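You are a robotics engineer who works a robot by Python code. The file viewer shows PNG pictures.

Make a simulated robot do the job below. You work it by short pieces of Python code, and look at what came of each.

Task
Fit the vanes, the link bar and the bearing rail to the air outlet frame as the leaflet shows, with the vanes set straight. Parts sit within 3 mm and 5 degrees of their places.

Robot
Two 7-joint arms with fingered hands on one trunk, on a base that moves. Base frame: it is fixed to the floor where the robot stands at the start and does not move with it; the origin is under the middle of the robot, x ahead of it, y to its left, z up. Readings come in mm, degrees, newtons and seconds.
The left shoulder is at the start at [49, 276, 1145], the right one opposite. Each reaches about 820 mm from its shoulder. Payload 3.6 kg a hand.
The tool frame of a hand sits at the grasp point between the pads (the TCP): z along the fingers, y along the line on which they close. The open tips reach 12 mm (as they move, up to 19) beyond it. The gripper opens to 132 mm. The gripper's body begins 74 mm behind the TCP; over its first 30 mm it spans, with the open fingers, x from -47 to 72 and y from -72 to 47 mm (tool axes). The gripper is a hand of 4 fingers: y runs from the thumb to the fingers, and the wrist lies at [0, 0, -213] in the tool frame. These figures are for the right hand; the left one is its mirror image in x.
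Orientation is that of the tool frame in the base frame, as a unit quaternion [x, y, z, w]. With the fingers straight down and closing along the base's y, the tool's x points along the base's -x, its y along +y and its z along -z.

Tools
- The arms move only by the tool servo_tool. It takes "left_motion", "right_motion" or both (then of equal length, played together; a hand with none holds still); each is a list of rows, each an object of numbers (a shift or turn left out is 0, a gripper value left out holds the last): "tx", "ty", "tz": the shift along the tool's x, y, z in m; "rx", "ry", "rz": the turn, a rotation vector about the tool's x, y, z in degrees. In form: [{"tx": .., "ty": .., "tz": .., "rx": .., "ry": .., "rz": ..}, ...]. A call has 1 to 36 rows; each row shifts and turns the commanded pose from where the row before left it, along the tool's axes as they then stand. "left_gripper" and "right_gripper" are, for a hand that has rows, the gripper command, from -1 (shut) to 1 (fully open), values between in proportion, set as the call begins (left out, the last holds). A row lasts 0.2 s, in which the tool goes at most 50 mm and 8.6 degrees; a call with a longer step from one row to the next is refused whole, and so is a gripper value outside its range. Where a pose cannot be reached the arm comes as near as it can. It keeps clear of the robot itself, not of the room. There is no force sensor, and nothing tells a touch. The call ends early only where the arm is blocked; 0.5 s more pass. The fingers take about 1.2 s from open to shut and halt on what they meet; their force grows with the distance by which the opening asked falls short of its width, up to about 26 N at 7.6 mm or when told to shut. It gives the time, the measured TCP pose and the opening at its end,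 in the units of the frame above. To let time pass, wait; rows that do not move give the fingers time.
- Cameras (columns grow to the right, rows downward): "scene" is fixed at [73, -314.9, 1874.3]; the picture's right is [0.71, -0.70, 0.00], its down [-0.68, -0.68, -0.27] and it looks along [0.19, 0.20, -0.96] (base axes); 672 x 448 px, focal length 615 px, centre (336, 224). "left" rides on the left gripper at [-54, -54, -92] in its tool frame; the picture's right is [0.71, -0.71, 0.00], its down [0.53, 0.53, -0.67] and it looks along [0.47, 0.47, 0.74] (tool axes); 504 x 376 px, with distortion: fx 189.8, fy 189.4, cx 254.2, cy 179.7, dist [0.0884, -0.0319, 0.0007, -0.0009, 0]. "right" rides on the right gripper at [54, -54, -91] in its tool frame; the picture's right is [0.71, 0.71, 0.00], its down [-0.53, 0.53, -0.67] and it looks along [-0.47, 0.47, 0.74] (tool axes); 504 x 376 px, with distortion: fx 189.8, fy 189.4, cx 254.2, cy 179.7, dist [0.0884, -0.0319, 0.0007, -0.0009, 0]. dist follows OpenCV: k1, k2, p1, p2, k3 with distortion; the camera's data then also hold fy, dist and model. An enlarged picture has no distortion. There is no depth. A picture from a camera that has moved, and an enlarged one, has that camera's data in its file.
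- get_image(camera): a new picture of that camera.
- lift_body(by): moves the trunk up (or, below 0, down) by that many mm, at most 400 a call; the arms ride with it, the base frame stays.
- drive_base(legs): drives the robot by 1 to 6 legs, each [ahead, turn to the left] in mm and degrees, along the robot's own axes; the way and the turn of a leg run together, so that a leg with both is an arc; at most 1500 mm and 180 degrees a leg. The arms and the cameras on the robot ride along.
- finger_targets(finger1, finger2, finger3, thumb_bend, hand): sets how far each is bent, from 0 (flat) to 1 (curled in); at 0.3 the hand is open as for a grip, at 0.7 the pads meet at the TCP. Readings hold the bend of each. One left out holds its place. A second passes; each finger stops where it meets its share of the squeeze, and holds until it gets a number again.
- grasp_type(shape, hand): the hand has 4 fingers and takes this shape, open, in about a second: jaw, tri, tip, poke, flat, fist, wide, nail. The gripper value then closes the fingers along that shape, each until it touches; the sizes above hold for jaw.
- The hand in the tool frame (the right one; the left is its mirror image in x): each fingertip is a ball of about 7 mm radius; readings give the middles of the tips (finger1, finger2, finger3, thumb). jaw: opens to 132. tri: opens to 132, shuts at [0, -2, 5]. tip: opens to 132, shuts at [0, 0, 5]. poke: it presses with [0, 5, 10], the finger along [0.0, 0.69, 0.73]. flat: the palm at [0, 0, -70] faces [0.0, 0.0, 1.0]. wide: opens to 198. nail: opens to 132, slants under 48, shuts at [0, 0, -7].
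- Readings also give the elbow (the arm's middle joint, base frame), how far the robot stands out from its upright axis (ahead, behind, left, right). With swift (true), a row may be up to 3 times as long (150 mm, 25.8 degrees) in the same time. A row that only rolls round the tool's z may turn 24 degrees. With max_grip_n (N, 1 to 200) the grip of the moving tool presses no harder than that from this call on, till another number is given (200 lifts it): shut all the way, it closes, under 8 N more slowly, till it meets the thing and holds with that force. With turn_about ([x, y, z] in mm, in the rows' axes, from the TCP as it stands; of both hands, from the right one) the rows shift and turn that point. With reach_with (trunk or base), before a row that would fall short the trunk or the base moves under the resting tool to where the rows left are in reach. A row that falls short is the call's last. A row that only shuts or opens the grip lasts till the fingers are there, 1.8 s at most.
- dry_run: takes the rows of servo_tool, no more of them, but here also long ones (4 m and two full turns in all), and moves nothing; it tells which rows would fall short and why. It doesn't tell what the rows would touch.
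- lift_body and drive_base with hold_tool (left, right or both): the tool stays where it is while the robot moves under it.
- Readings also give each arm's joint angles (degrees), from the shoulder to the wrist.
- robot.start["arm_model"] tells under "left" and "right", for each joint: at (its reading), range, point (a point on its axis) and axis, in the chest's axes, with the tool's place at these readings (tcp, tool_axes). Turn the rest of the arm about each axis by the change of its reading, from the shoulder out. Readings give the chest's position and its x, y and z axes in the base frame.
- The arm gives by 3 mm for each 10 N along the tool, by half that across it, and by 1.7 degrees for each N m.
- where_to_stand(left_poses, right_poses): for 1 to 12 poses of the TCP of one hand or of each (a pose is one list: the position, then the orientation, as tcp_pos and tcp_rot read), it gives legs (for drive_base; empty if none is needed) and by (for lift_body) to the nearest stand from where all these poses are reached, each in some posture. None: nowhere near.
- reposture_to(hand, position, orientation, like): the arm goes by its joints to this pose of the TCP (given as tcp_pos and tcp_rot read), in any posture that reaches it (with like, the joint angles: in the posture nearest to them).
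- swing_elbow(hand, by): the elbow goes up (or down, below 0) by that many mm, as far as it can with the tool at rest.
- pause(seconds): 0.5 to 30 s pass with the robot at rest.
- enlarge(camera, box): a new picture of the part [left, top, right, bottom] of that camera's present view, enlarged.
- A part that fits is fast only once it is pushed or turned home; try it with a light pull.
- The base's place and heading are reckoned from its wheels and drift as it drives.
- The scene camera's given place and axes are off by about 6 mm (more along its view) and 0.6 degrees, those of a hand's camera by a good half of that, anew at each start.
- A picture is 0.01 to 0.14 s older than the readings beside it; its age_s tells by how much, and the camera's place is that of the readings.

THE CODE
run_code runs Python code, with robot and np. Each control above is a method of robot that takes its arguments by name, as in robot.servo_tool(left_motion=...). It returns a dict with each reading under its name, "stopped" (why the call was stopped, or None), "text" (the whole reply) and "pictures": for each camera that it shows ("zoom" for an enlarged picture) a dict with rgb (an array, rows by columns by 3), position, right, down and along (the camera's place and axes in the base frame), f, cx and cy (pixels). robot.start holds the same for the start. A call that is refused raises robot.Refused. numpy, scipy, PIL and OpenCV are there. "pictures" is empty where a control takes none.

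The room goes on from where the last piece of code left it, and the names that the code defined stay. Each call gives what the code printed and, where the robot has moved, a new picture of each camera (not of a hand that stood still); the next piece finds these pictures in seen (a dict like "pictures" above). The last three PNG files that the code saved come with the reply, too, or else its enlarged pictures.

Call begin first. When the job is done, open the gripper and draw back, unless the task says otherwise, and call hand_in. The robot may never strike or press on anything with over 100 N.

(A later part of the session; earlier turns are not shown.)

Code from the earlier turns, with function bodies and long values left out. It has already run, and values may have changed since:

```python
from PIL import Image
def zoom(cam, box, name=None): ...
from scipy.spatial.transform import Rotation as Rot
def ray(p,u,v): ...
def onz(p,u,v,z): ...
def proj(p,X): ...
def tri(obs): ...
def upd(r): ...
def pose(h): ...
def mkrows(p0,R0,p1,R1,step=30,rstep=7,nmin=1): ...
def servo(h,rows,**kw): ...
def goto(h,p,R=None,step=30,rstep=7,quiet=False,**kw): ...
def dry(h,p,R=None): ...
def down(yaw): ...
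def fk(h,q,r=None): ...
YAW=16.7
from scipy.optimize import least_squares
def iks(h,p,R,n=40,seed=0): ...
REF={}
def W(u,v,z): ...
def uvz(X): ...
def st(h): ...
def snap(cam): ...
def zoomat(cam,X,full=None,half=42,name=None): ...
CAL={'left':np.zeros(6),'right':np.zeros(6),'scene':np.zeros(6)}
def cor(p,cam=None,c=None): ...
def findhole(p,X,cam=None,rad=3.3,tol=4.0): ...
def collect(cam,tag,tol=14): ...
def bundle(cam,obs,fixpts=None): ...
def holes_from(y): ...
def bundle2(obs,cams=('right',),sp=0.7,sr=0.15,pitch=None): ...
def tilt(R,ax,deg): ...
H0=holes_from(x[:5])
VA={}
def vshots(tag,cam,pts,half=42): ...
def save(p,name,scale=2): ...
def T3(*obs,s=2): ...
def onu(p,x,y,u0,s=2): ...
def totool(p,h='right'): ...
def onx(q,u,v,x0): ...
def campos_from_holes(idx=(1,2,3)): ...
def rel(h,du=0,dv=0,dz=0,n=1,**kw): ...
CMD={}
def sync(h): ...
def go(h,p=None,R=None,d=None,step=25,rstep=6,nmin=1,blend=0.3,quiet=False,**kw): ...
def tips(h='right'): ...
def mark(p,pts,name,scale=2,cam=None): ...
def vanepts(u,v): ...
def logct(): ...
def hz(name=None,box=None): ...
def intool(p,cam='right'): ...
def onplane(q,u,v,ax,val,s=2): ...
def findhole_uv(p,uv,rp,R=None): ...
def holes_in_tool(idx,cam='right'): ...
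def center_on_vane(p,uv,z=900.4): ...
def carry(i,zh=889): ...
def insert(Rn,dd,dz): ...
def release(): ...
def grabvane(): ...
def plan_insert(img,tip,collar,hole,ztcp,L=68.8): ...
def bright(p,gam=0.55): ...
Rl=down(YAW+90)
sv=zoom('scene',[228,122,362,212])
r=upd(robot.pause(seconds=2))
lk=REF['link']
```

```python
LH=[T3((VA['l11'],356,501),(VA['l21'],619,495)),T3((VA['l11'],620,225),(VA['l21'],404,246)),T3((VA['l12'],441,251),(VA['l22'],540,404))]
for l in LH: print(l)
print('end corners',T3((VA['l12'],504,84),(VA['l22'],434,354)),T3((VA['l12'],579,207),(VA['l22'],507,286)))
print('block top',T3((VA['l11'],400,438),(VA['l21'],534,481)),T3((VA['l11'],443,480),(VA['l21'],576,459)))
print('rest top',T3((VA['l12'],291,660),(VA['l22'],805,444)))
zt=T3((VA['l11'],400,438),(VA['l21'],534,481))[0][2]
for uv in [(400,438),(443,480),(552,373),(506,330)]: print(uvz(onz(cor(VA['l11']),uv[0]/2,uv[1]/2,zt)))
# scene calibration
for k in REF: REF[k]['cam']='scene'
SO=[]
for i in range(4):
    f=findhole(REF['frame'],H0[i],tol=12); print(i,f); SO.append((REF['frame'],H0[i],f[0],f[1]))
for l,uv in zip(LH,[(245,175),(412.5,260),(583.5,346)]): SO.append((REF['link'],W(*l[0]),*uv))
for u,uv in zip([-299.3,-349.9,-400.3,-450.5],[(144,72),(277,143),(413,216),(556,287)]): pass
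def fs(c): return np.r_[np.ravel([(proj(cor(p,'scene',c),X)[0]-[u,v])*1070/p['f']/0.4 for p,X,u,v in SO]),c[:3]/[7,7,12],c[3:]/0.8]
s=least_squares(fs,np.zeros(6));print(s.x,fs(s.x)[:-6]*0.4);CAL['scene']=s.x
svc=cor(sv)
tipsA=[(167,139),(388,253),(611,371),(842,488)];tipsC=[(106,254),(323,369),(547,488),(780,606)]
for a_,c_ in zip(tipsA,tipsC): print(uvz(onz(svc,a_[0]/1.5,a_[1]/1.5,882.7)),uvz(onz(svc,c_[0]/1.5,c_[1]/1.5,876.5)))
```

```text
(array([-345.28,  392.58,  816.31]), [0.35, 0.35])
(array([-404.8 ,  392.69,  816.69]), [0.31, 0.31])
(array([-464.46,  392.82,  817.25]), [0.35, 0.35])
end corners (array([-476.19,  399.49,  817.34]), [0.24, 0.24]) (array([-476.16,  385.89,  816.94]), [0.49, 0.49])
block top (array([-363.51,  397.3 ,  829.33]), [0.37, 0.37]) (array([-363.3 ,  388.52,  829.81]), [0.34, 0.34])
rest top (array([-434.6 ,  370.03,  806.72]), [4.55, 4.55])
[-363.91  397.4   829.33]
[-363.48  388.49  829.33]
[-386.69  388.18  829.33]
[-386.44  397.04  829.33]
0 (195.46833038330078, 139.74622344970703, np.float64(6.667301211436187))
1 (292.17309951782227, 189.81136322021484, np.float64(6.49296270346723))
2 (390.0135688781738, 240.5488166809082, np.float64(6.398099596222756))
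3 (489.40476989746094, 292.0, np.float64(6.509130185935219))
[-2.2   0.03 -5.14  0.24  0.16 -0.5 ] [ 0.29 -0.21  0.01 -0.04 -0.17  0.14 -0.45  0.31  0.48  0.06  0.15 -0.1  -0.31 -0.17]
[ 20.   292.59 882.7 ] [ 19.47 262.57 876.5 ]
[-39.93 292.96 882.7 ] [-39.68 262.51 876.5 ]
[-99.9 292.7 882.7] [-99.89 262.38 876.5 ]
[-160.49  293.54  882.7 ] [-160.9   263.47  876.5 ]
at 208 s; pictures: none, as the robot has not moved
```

```python
go('right',W(-375,392.7,900),Rl)
go('right',W(-375,392.7,850),Rl,step=12); logct()
k0=hz(); save(bright(k0),'a.png')
q=intool(k0)
im=bright(k0).copy()
mark(dict(k0,rgb=im),[W(-345.2,392.6,816.6),W(-404.9,392.7,816.6),W(-363.5,397.3,829.5),W(-363.5,388.4,829.5),W(-386.6,388.3,829.5),W(-386.5,397.1,829.5)],'a.png')
```

```text
right cmd [-375.   392.7  900. ] meas-cmd [ 0.37 -0.41 -2.3 ] rot [ 0.3   0.21 -0.12] w 87.5
right cmd [-375.   392.7  850. ] meas-cmd [ 0.14 -1.73 -0.8 ] rot [0.21 0.28 0.29] w 87.5
at 212 s; pictures: scene, right, a.png
```

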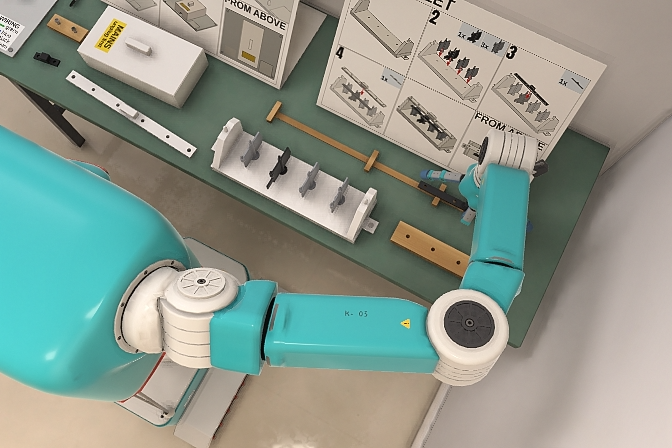

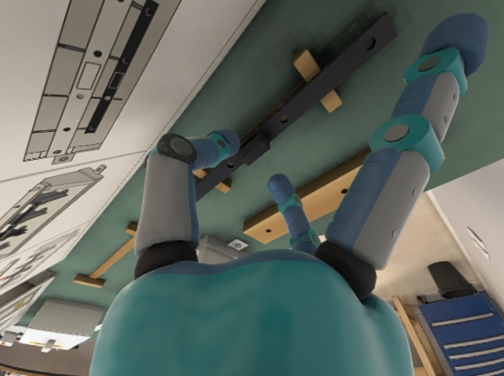

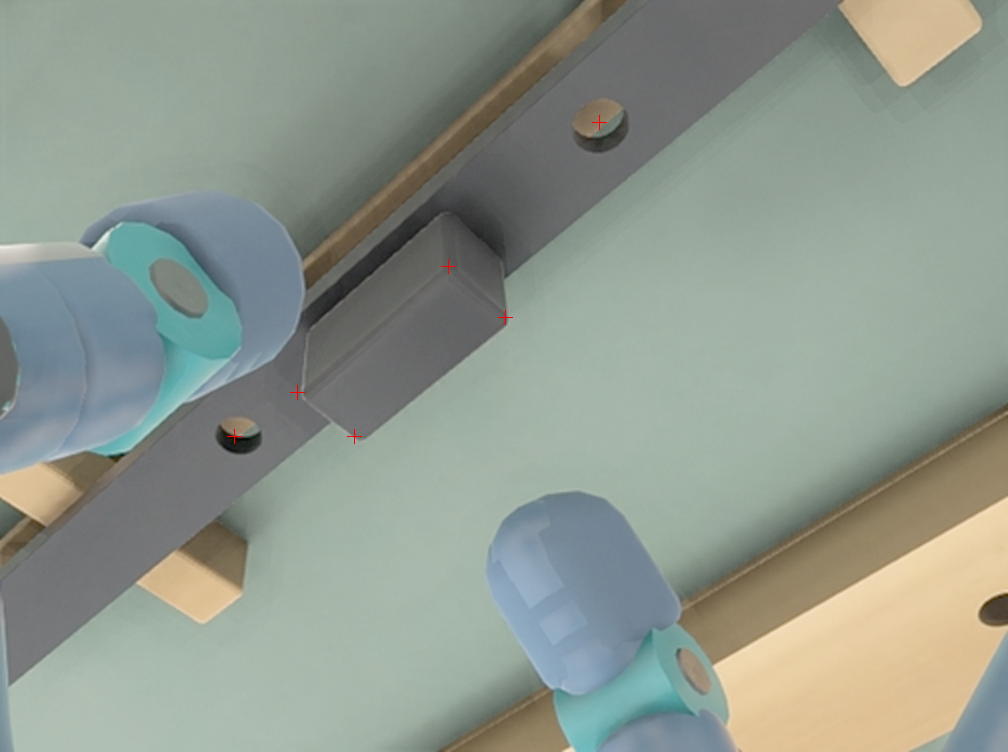

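```python
def level_pair(img,a,b,L=60,s=2):
    q=intool(img)
    f=lambda z: np.linalg.norm(onplane(q,*a,2,z[0],s)-onplane(q,*b,2,z[0],s))-L
    z=least_squares(f,[20.]).x[0]; return onplane(q,*a,2,z,s),onplane(q,*b,2,z,s)
A_,B_=level_pair(k0,(239,435),(600,125));print(A_,B_)
q=intool(k0);zz=CMD['right'][0][2]-816.7
A_,B_=onplane(q,239,435,2,zz),onplane(q,600,125,2,zz);print(A_,B_)
c_=(A_+B_)/2;e=uvz(Rl.apply(c_));print(e)
go('right',d=(e[0],e[1],-10),step=6,blend=0.15)
go('right',d=(0,0,828.8-CMD['right'][0][2]),step=5,blend=0)
k1=hz(); save(bright(k1),'a.png')
```

```text
[-30.32   0.09  34.01] [29.68  0.35 34.01]
[-29.7   -0.32  33.06] [29.87 -0.06 33.06]
[ -0.08   0.19 -33.06]
right cmd [-375.04  392.37  839.76] meas-cmd [0.77 0.13 0.24] rot [0.14 0.19 0.21] w 87.5
right cmd [-374.93  392.39  828.8 ] meas-cmd [ 0.31  0.22 -1.9 ] rot [0.12 0.16 0.17] w 87.5
at 214 s; pictures: scene, right, a.png
```

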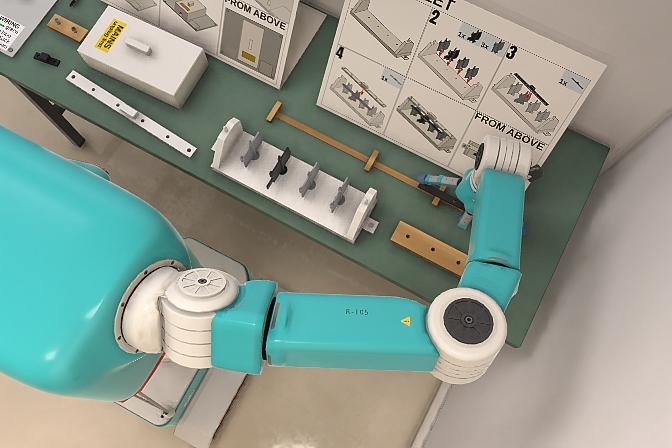

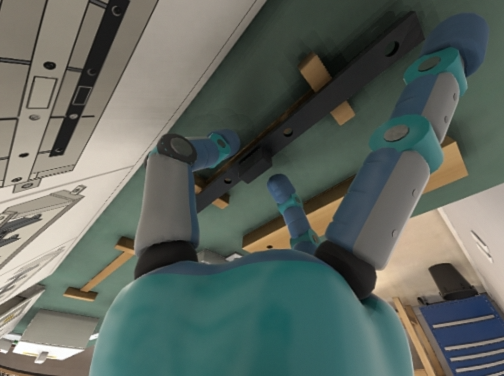

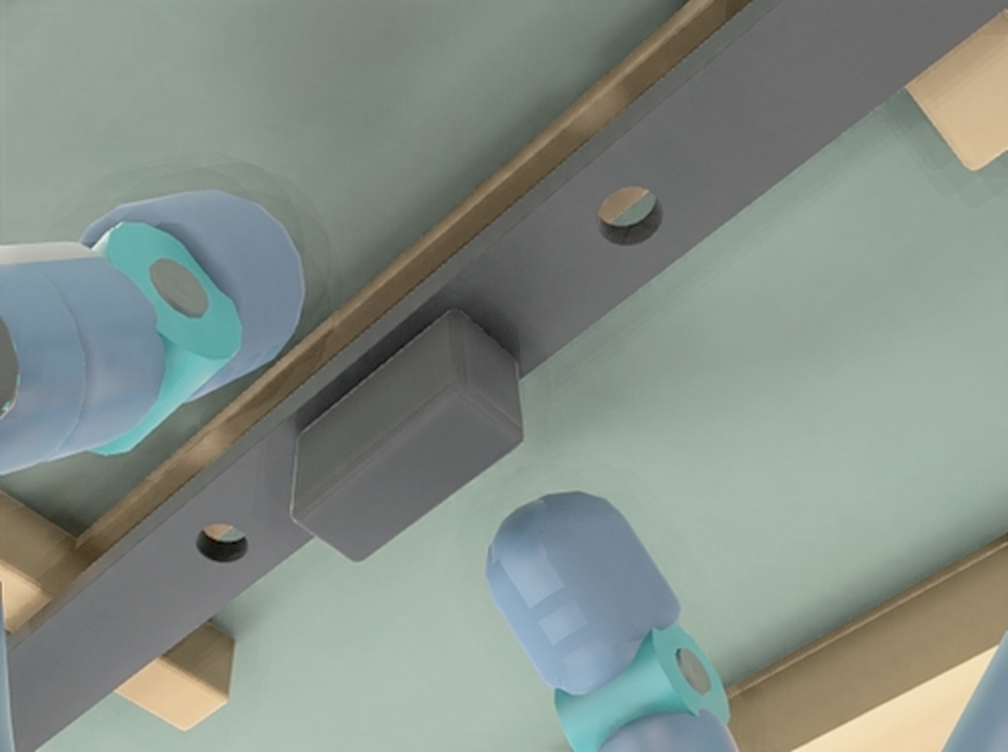

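```python
A_,B_=level_pair(k1,(222,542),(630,215));print(A_,B_)
r=upd(robot.finger_targets(hand='right',finger1=0,finger3=0,finger2=0.645,thumb_bend=0.645)); tips(); print(r['right_bend'])
r=upd(robot.finger_targets(hand='right',finger1=0,finger3=0,finger2=0.75,thumb_bend=0.75)); tips(); print(r['right_bend'])
k2=hz(); save(bright(k2),'a.png')
```

```text
[-29.52  -0.47  12.19] [30.48 -0.04 12.19]
[[98.1, 0.3, -10.8], [0.5, 16.9, 4.5], [-97.9, -0.3, -11.7], [-0.6, -16.3, 5.1]] 86.1
[0.0, 0.64, 0.01, 0.64]
[[98.1, 0.3, -10.8], [-0.2, 13.5, 6.5], [-97.9, -0.3, -11.7], [0.4, -4.2, 4.7]] 84.6
[0.0, 0.65, 0.01, 0.7]
at 216 s; pictures: scene, a.png
```

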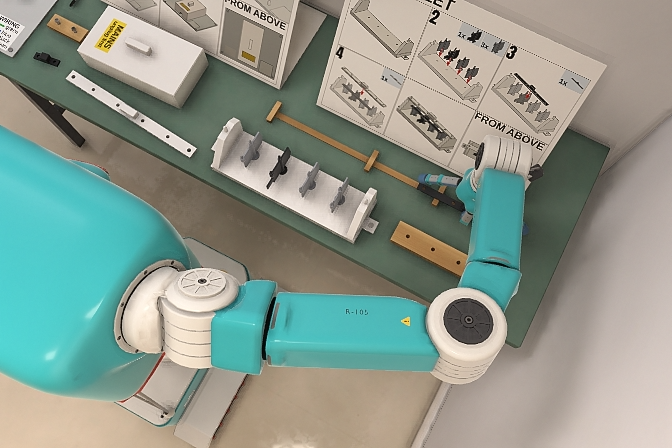

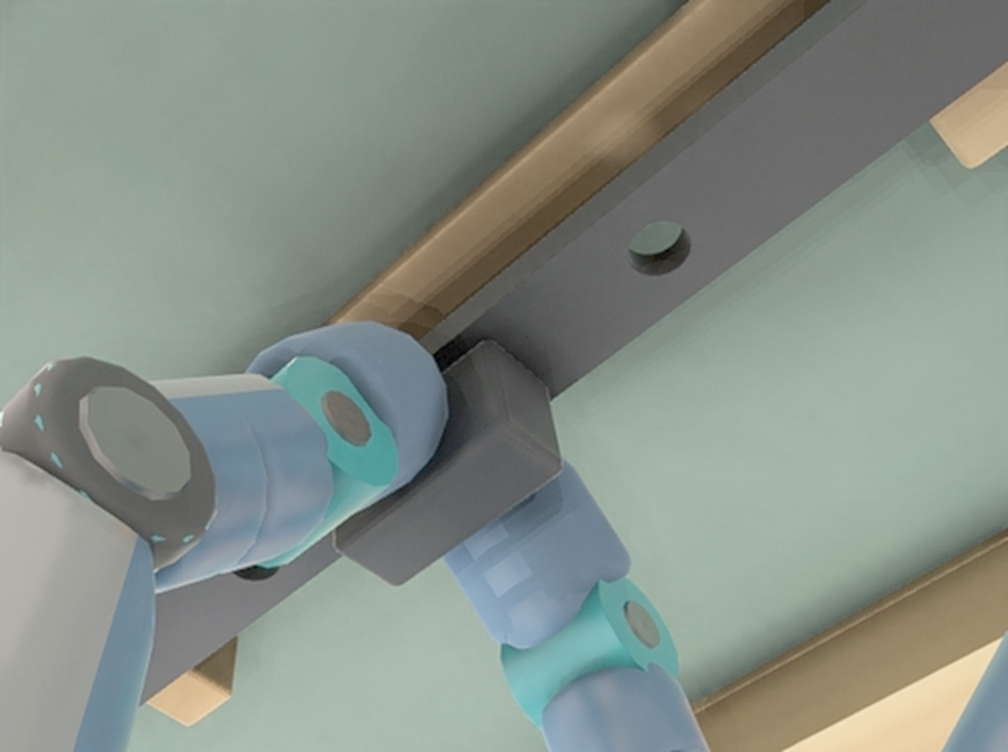

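```python
go('right',d=(0,0,10),step=3,blend=0); tips()
k3=hz(); save(bright(k3),'a.png')
go('right',d=(0,-10,25),step=6,blend=0); tips()
k4=hz(); save(bright(k4),'b.png')
r=upd(robot.pause(seconds=3)); tips()
k5=hz(); save(bright(k5),'c.png')
```

```text
right cmd [-374.93  392.39  838.8 ] meas-cmd [1.06 1.18 0.1 ] rot [0.12 0.16 0.17] w 84.6
[[98.1, 0.3, -10.8], [0.0, 14.9, 5.5], [-97.9, -0.3, -11.7], [0.4, -4.2, 4.7]] 84.6
right cmd [-374.93  382.39  863.8 ] meas-cmd [ 0.14  1.71 -0.4 ] rot [0.05 0.07 0.17] w 84.6
[[98.1, 0.3, -10.8], [0.0, 14.9, 5.5], [-97.9, -0.3, -11.7], [0.4, -4.2, 4.7]] 84.6
[[98.1, 0.3, -10.8], [0.0, 14.9, 5.5], [-97.9, -0.3, -11.7], [0.4, -4.2, 4.7]] 84.6
at 222 s; pictures: scene, right, a.png, b.png, c.png
```

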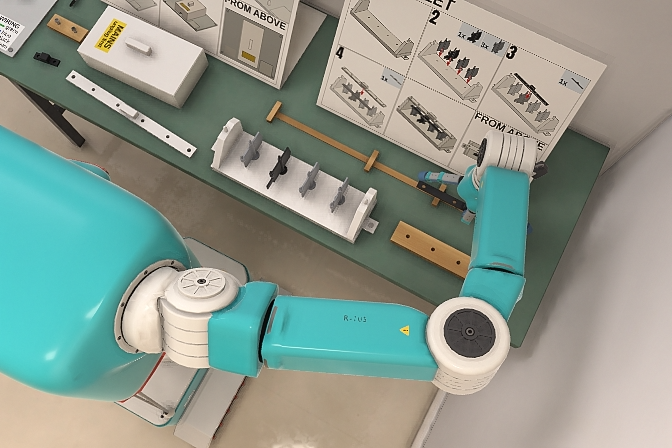

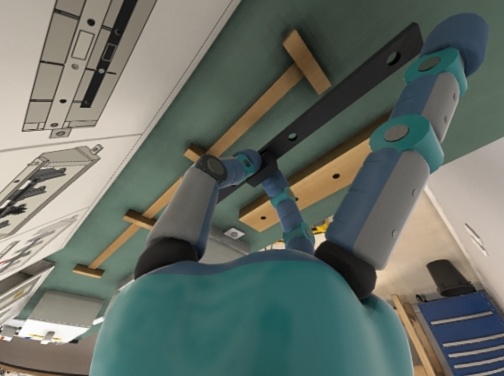

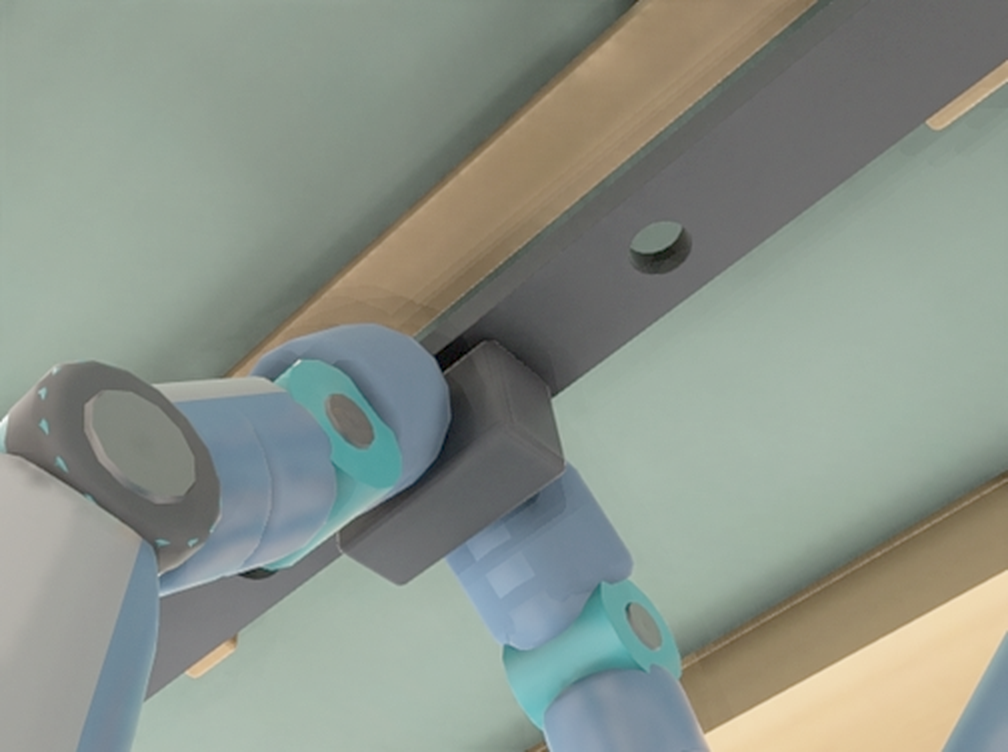

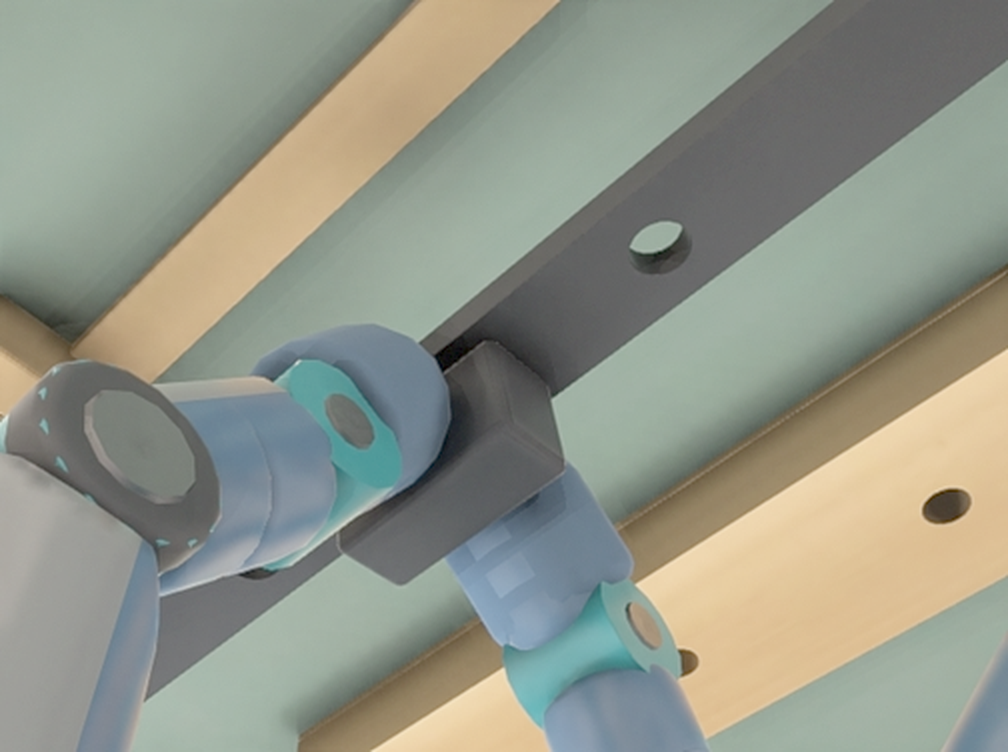

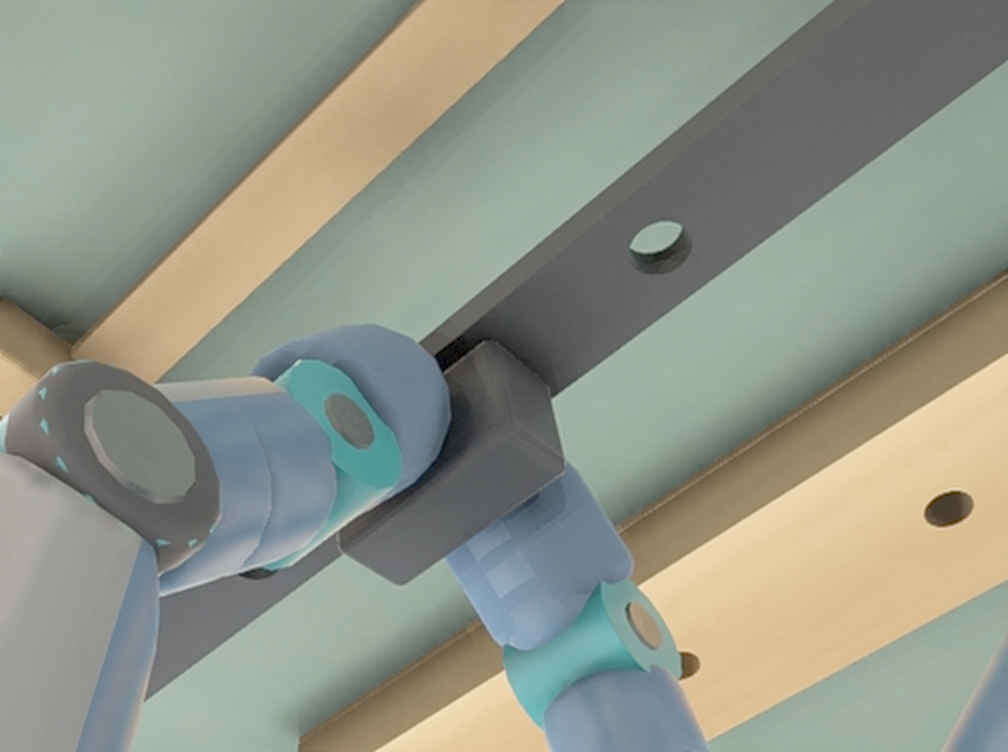

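```python
go('right',W(-375,360,935),Rl,step=15,quiet=True)
go('right',W(-70,267.6,935),Rl,step=20)
go('right',W(-70,267.6,905),Rl,step=10); tips(); st('right'); logct()
BOXR=[340,10,440,85]
m1=hz(); save(bright(m1,0.7),'a.png')
m2=hz(box=BOXR); save(bright(m2,0.7),'b.png')
sv=zoom('scene',[228,122,362,212]); sv['cam']='scene'; save(bright(sv,0.7),'c.png',1.5)
```

```text
right cmd [-70.  267.6 935. ] meas-cmd [ 2.05  1.   -1.2 ] rot [-0.21 -0.28 -0.44] w 84.6
right cmd [-70.  267.6 905. ] meas-cmd [-0.13 -1.84 -2.5 ] rot [-0.07 -0.09 -0.44] w 84.6
[[98.1, 0.3, -10.8], [0.0, 14.9, 5.5], [-97.9, -0.3, -11.7], [-0.3, -3.2, 4.0]] 84.6
right uvz [-70.13 265.76 902.5 ] q [68.7, 65.5, -63.8, 135.3, -93.4, 89.6, 85.4] elbow uvz [-353.32  214.41 1121.3 ] chest z 1121.3
at 228 s; pictures: scene, right, a.png, b.png, c.png
```

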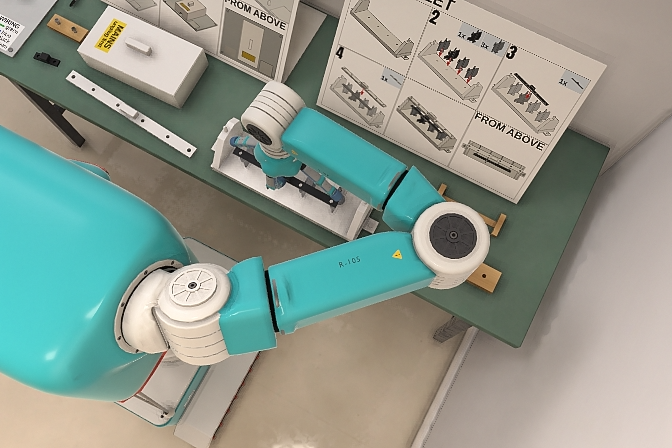

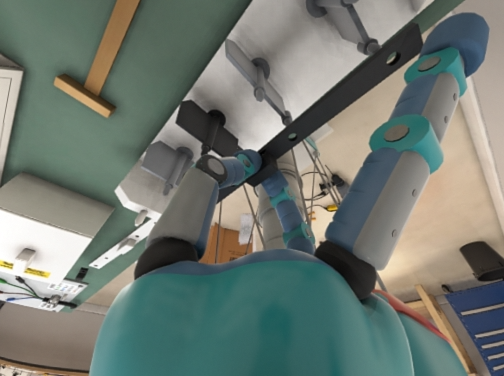

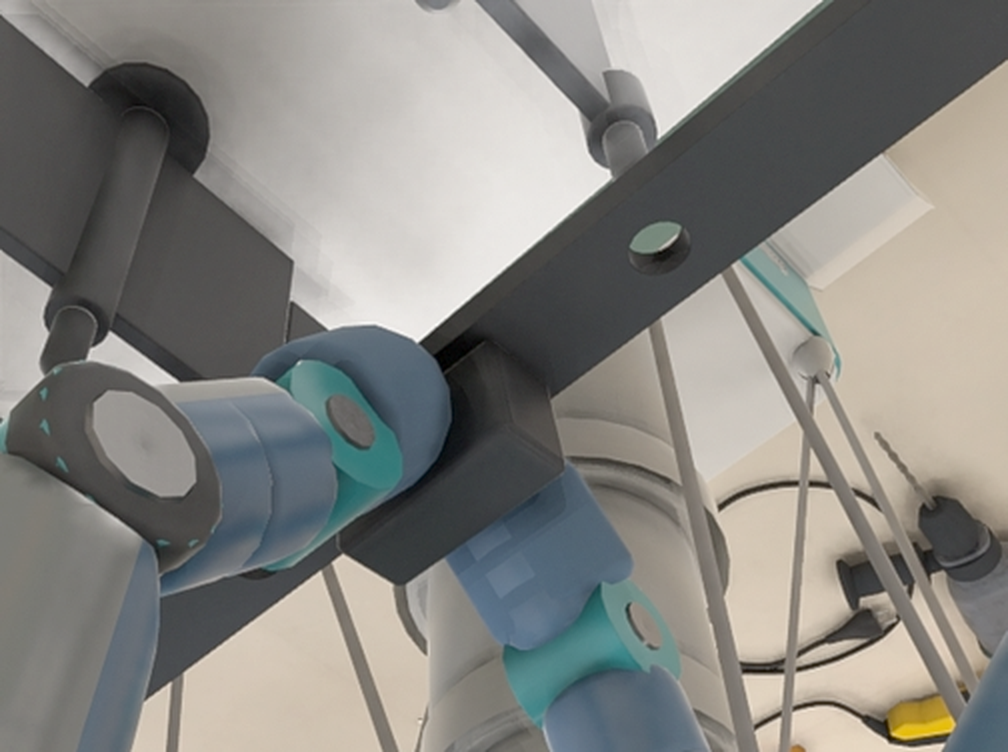

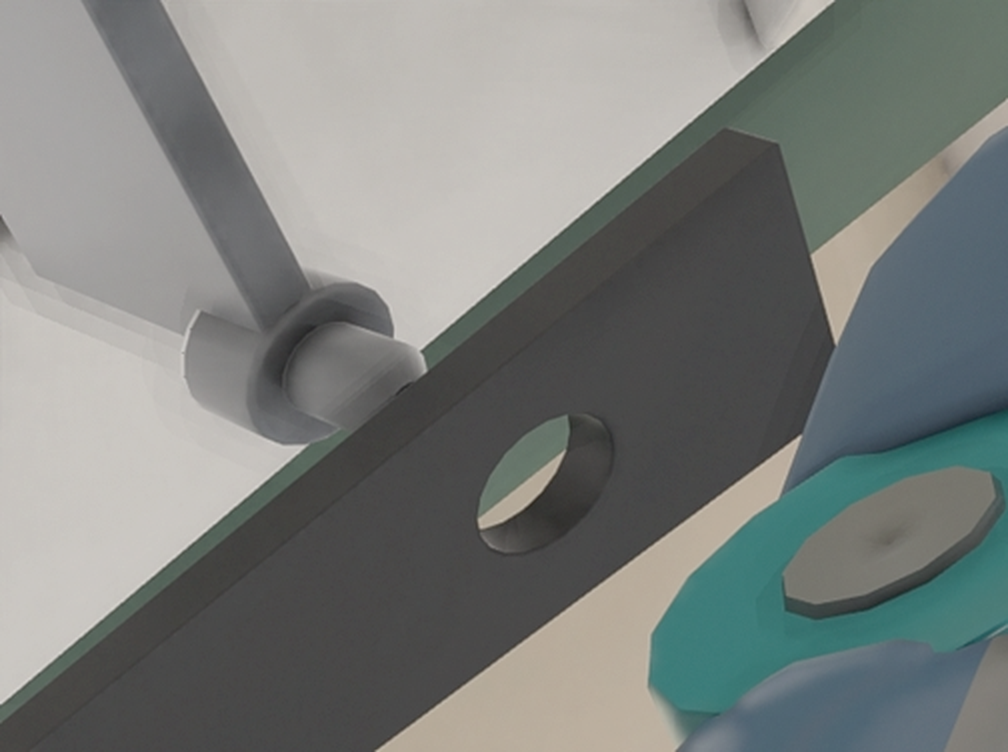

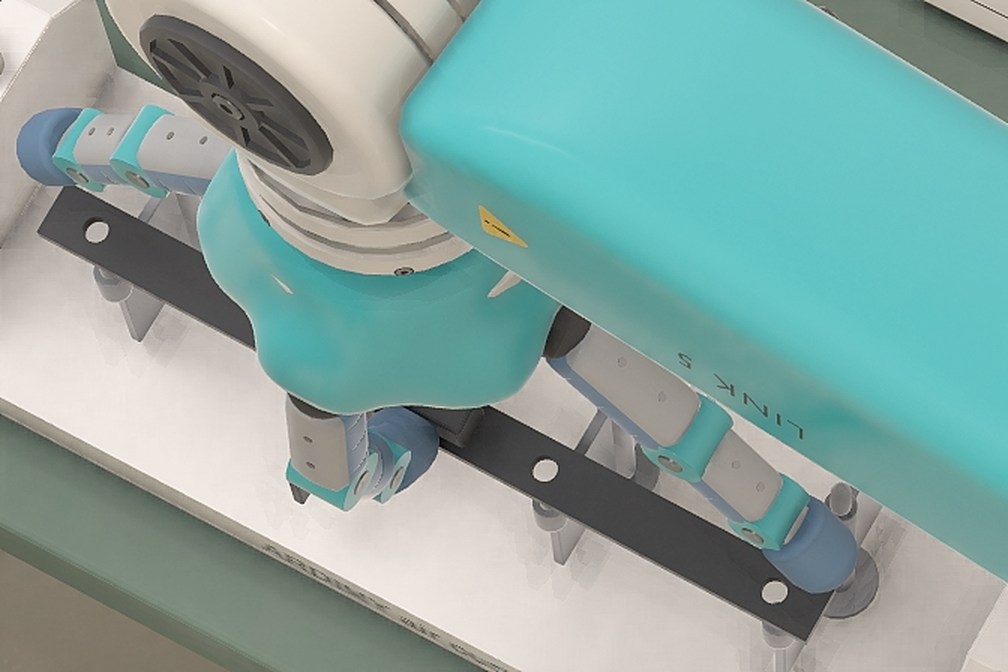

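```python
q1,q2=intool(m1),intool(m2)
f=lambda z: np.linalg.norm(onplane(q1,660,247,2,z[0])-onplane(q2,545,484,2,z[0]))-60
z=least_squares(f,[12.]).x[0];print('z by spacing',z)
for zz in (z,12.2): print(onplane(q1,660,247,2,zz),onplane(q2,545,484,2,zz))
f=lambda z: np.linalg.norm(onplane(q1,622,134,2,z[0])-onplane(q2,320,362,2,z[0]))-61
zs=least_squares(f,[40.]).x[0];print('shoulder z by spacing',zs)
for zz in (zs,39.5): print(onplane(q1,622,134,2,zz),onplane(q2,320,362,2,zz))
svc=cor(sv)
for uv in [(97,231),(546,469),(775,591)]: print(uvz(onz(svc,uv[0]/1.5,uv[1]/1.5,891.3)))
print(uvz(CMD['right'][0]),uvz(np.degrees((CMD['right'][1]*Rl.inv()).as_rotvec())))
```

```text
z by spacing 12.762857304342594
[30.28  5.02 12.76] [90.28  5.49 12.76]
[30.42  4.71 12.2 ] [90.12  5.17 12.2 ]
shoulder z by spacing 38.07314000854384
[29.92  4.67 38.07] [90.92  4.08 38.07]
[29.64  5.31 39.5 ] [91.27  4.71 39.5 ]
[ 19.24 262.24 891.3 ]
[-100.67  262.04  891.3 ]
[-160.54  261.81  891.3 ]
[-70.04 267.05 904.25] [-0.02 -0.03 -0.13]
at 228 s; pictures: none, as the robot has not moved
```

```python
Rc=Rot.from_euler('z',0.25,degrees=True)*CMD['right'][1]
go('right',R=Rc,d=(0.3,0.6,-8.5),step=3,blend=0)
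def look3():
    global m1,m2,sv
    m1=hz(); save(bright(m1,0.7),'a.png')
    m2=hz(box=BOXR); save(bright(m2,0.7),'b.png')
    sv=zoom('scene',[228,122,362,212]); sv['cam']='scene'; save(bright(sv,0.7),'c.png',1.5)
look3()
```

```text
right cmd [-69.74 267.65 895.75] meas-cmd [-0.97  0.75 -1.25] rot [-0.12 -0.16  0.18] w 84.6
at 229 s; pictures: scene, right, a.png, b.png, c.png
```

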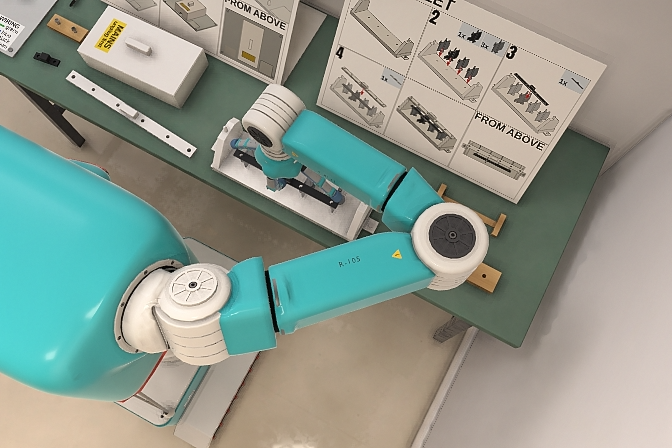

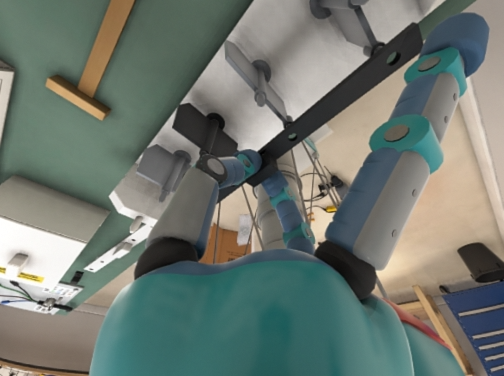

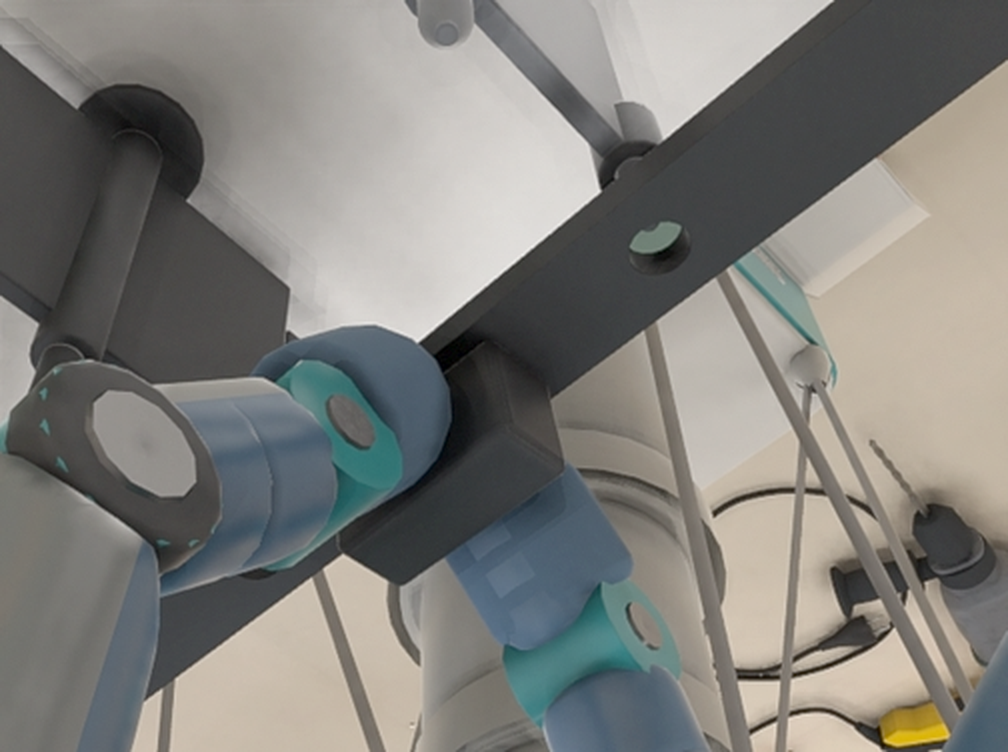

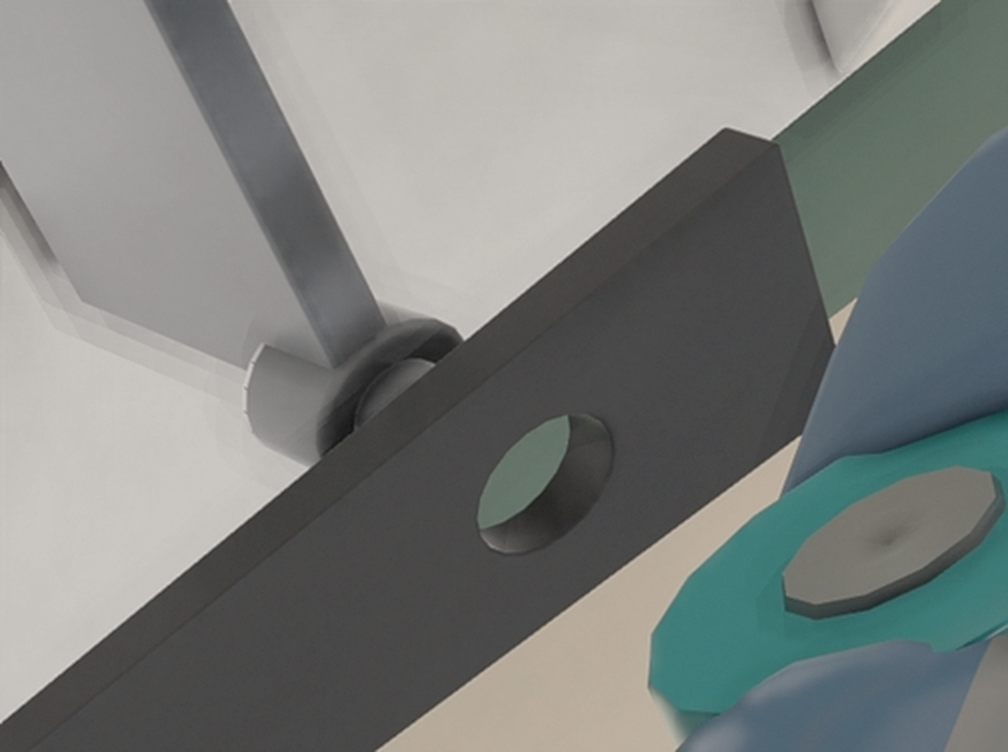

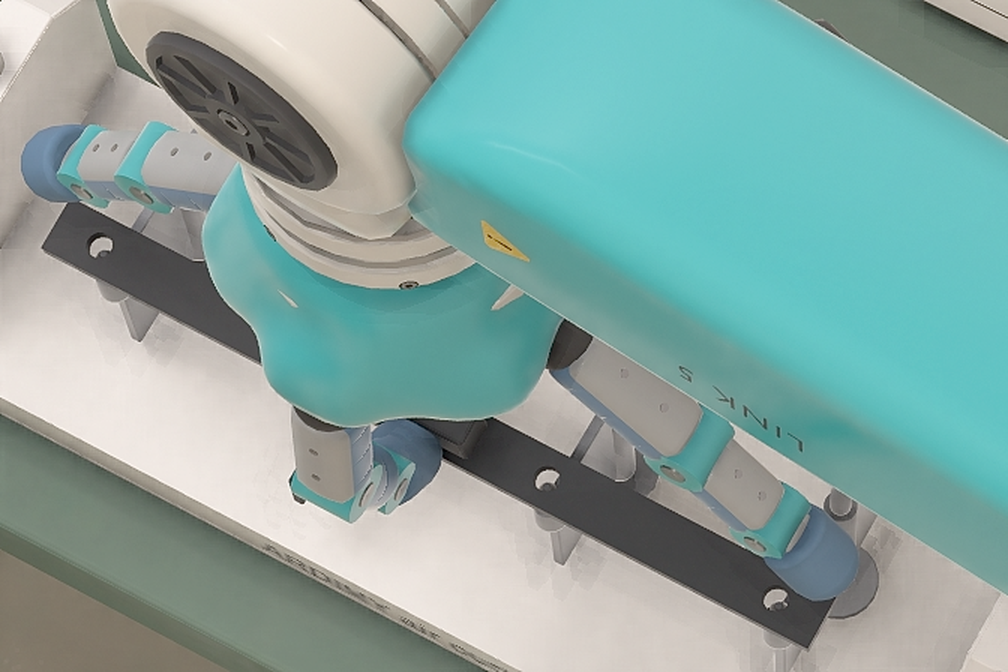

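```python
svc=cor(sv)
for uv in [(101,246),(547.5,479),(776,599)]: print(uvz(onz(svc,uv[0]/1.5,uv[1]/1.5,882.5)))
go('right',d=(0,0,-5),step=1.5,blend=0)
look3()
```

```text
[ 19.49 262.01 882.5 ]
[-100.22  262.63  882.5 ]
[-160.24  262.78  882.5 ]
right cmd [-69.74 267.65 890.75] meas-cmd [-0.23  0.35  1.15] rot [-0.12 -0.16  0.18] w 84.6
at 230 s; pictures: scene, right, a.png, b.png, c.png
```

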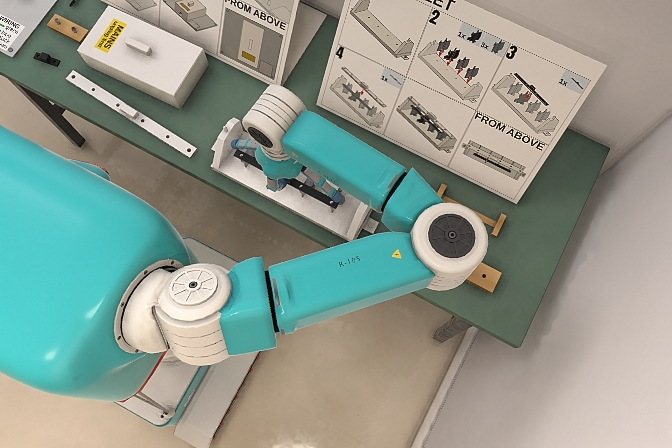

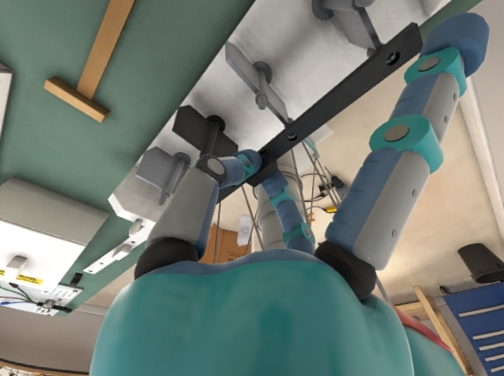

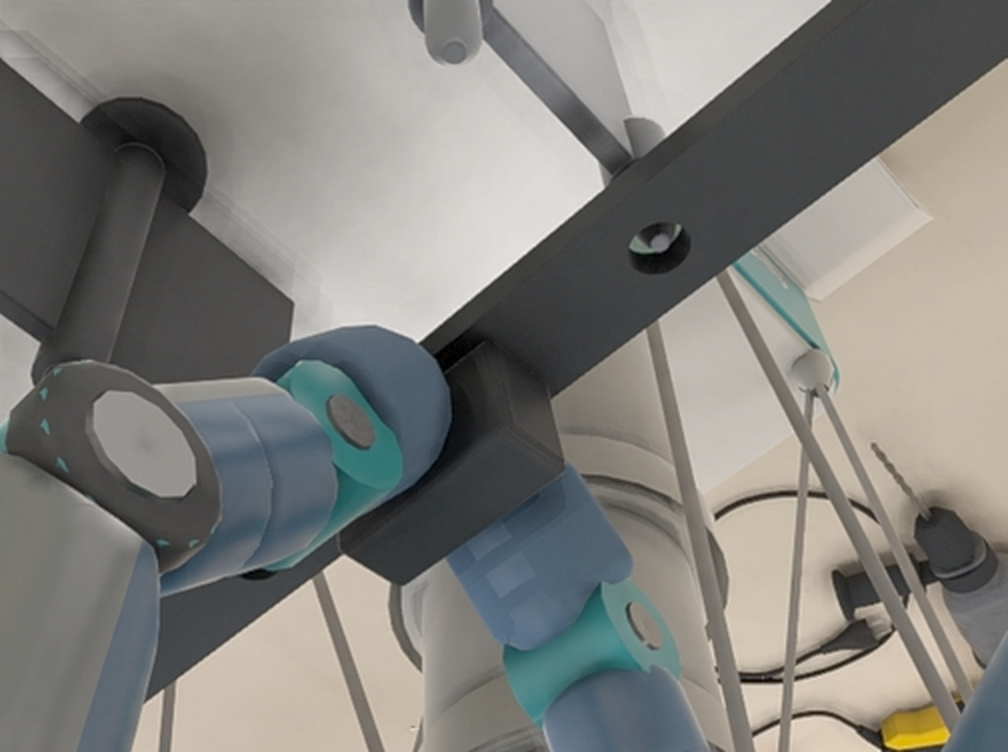

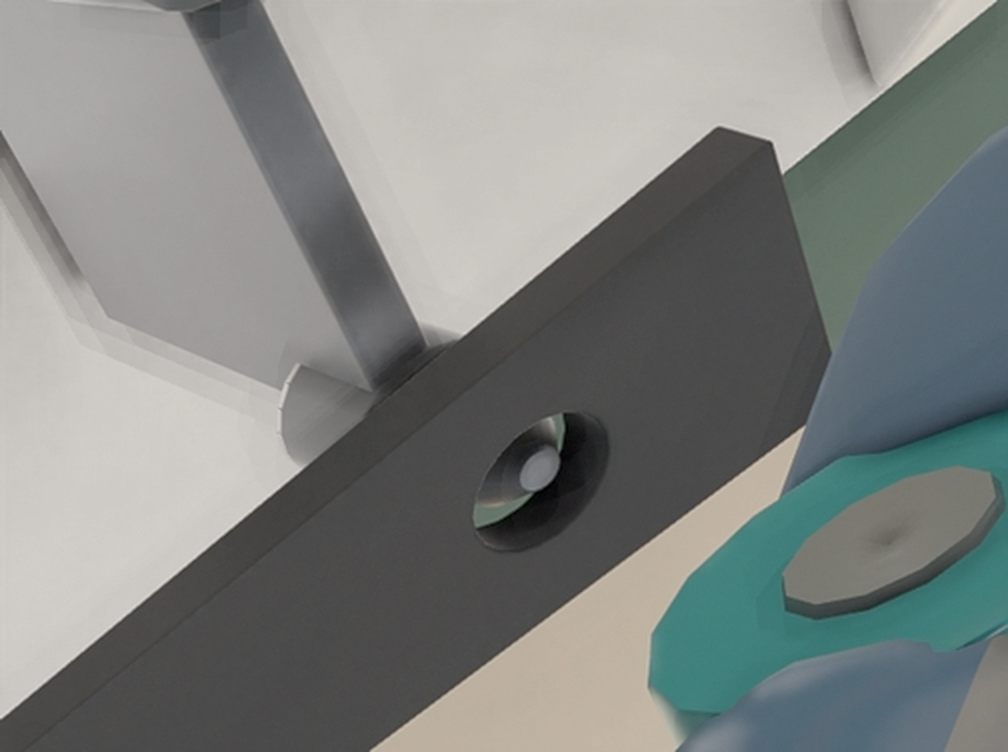

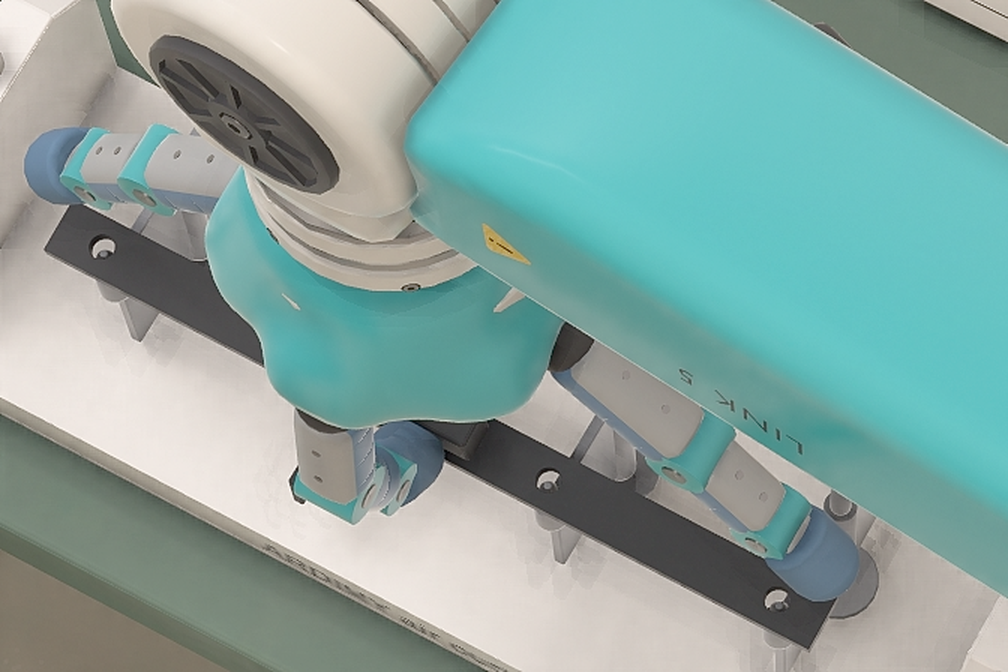

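```python
def move_between(feats,p_before,R):
    # feats: (img, uv_before, uv_after, world z)
    A=np.zeros((3,3));b=np.zeros(3)
    for img,u0,u1,z in feats:
        q=intool(img);o,d=ray(q,u0[0]/2,u0[1]/2);o=p_before+R.apply(o);d=R.apply(d);X=o+d*(z-o[2])/d[2]
        o,d=ray(q,u1[0]/2,u1[1]/2);o=R.apply(o);d=R.apply(d);M=np.eye(3)-np.outer(d,d);A+=M;b+=M@(X-o)
    return uvz(np.linalg.solve(A,b)-p_before)
print(move_between([(m1,(140,85),(143,98),815),(m1,(447,33),(454,50),882.7),(m2,(264,344),(300,365),856),(m1,(289,288),(293,301),822),(m2,(82,300),(106,316),822)],W(-70,267.6,895.2),CMD['right'][1]))
r=upd(robot.pause(seconds=0.5));print(uvz(pose('right')[0])); tips()
z_=hz(box=[205,160,265,205]); save(bright(z_,0.6),'a.png')
```

```text
[ 0.21  0.88 -3.13]
[-69.93 267.9  891.8 ]
[[98.1, 0.3, -10.8], [0.0, 14.9, 5.5], [-97.9, -0.3, -11.7], [-0.3, -3.2, 4.0]] 84.6
at 230 s; pictures: scene, a.png
```

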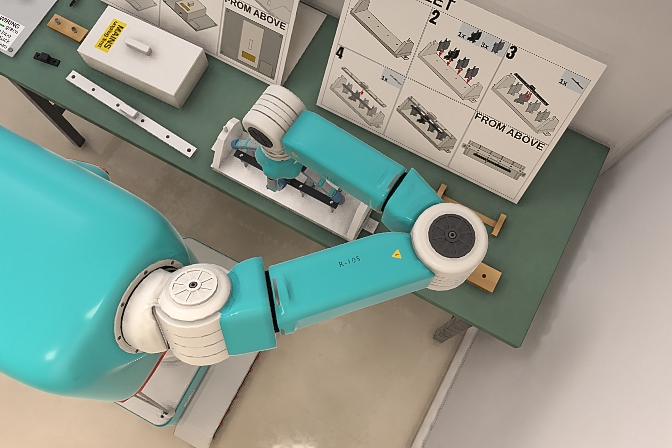

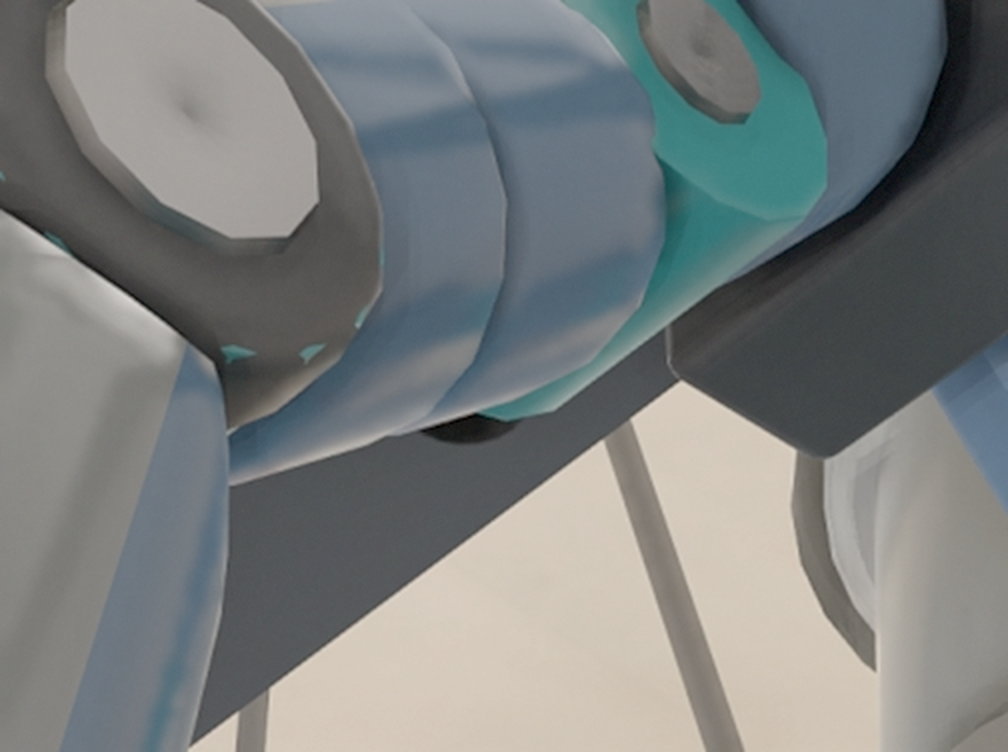

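```python
go('right',d=(0,0,-3),step=1,blend=0); tips()
look3()
```

```text
right cmd [-69.74 267.65 887.75] meas-cmd [0.45 1.6  0.05] rot [-0.12 -0.16  0.18] w 84.6
[[98.1, 0.3, -10.8], [0.0, 14.9, 5.5], [-97.9, -0.3, -11.7], [-0.3, -3.2, 4.0]] 84.6
at 231 s; pictures: scene, right, a.png, b.png, c.png
```

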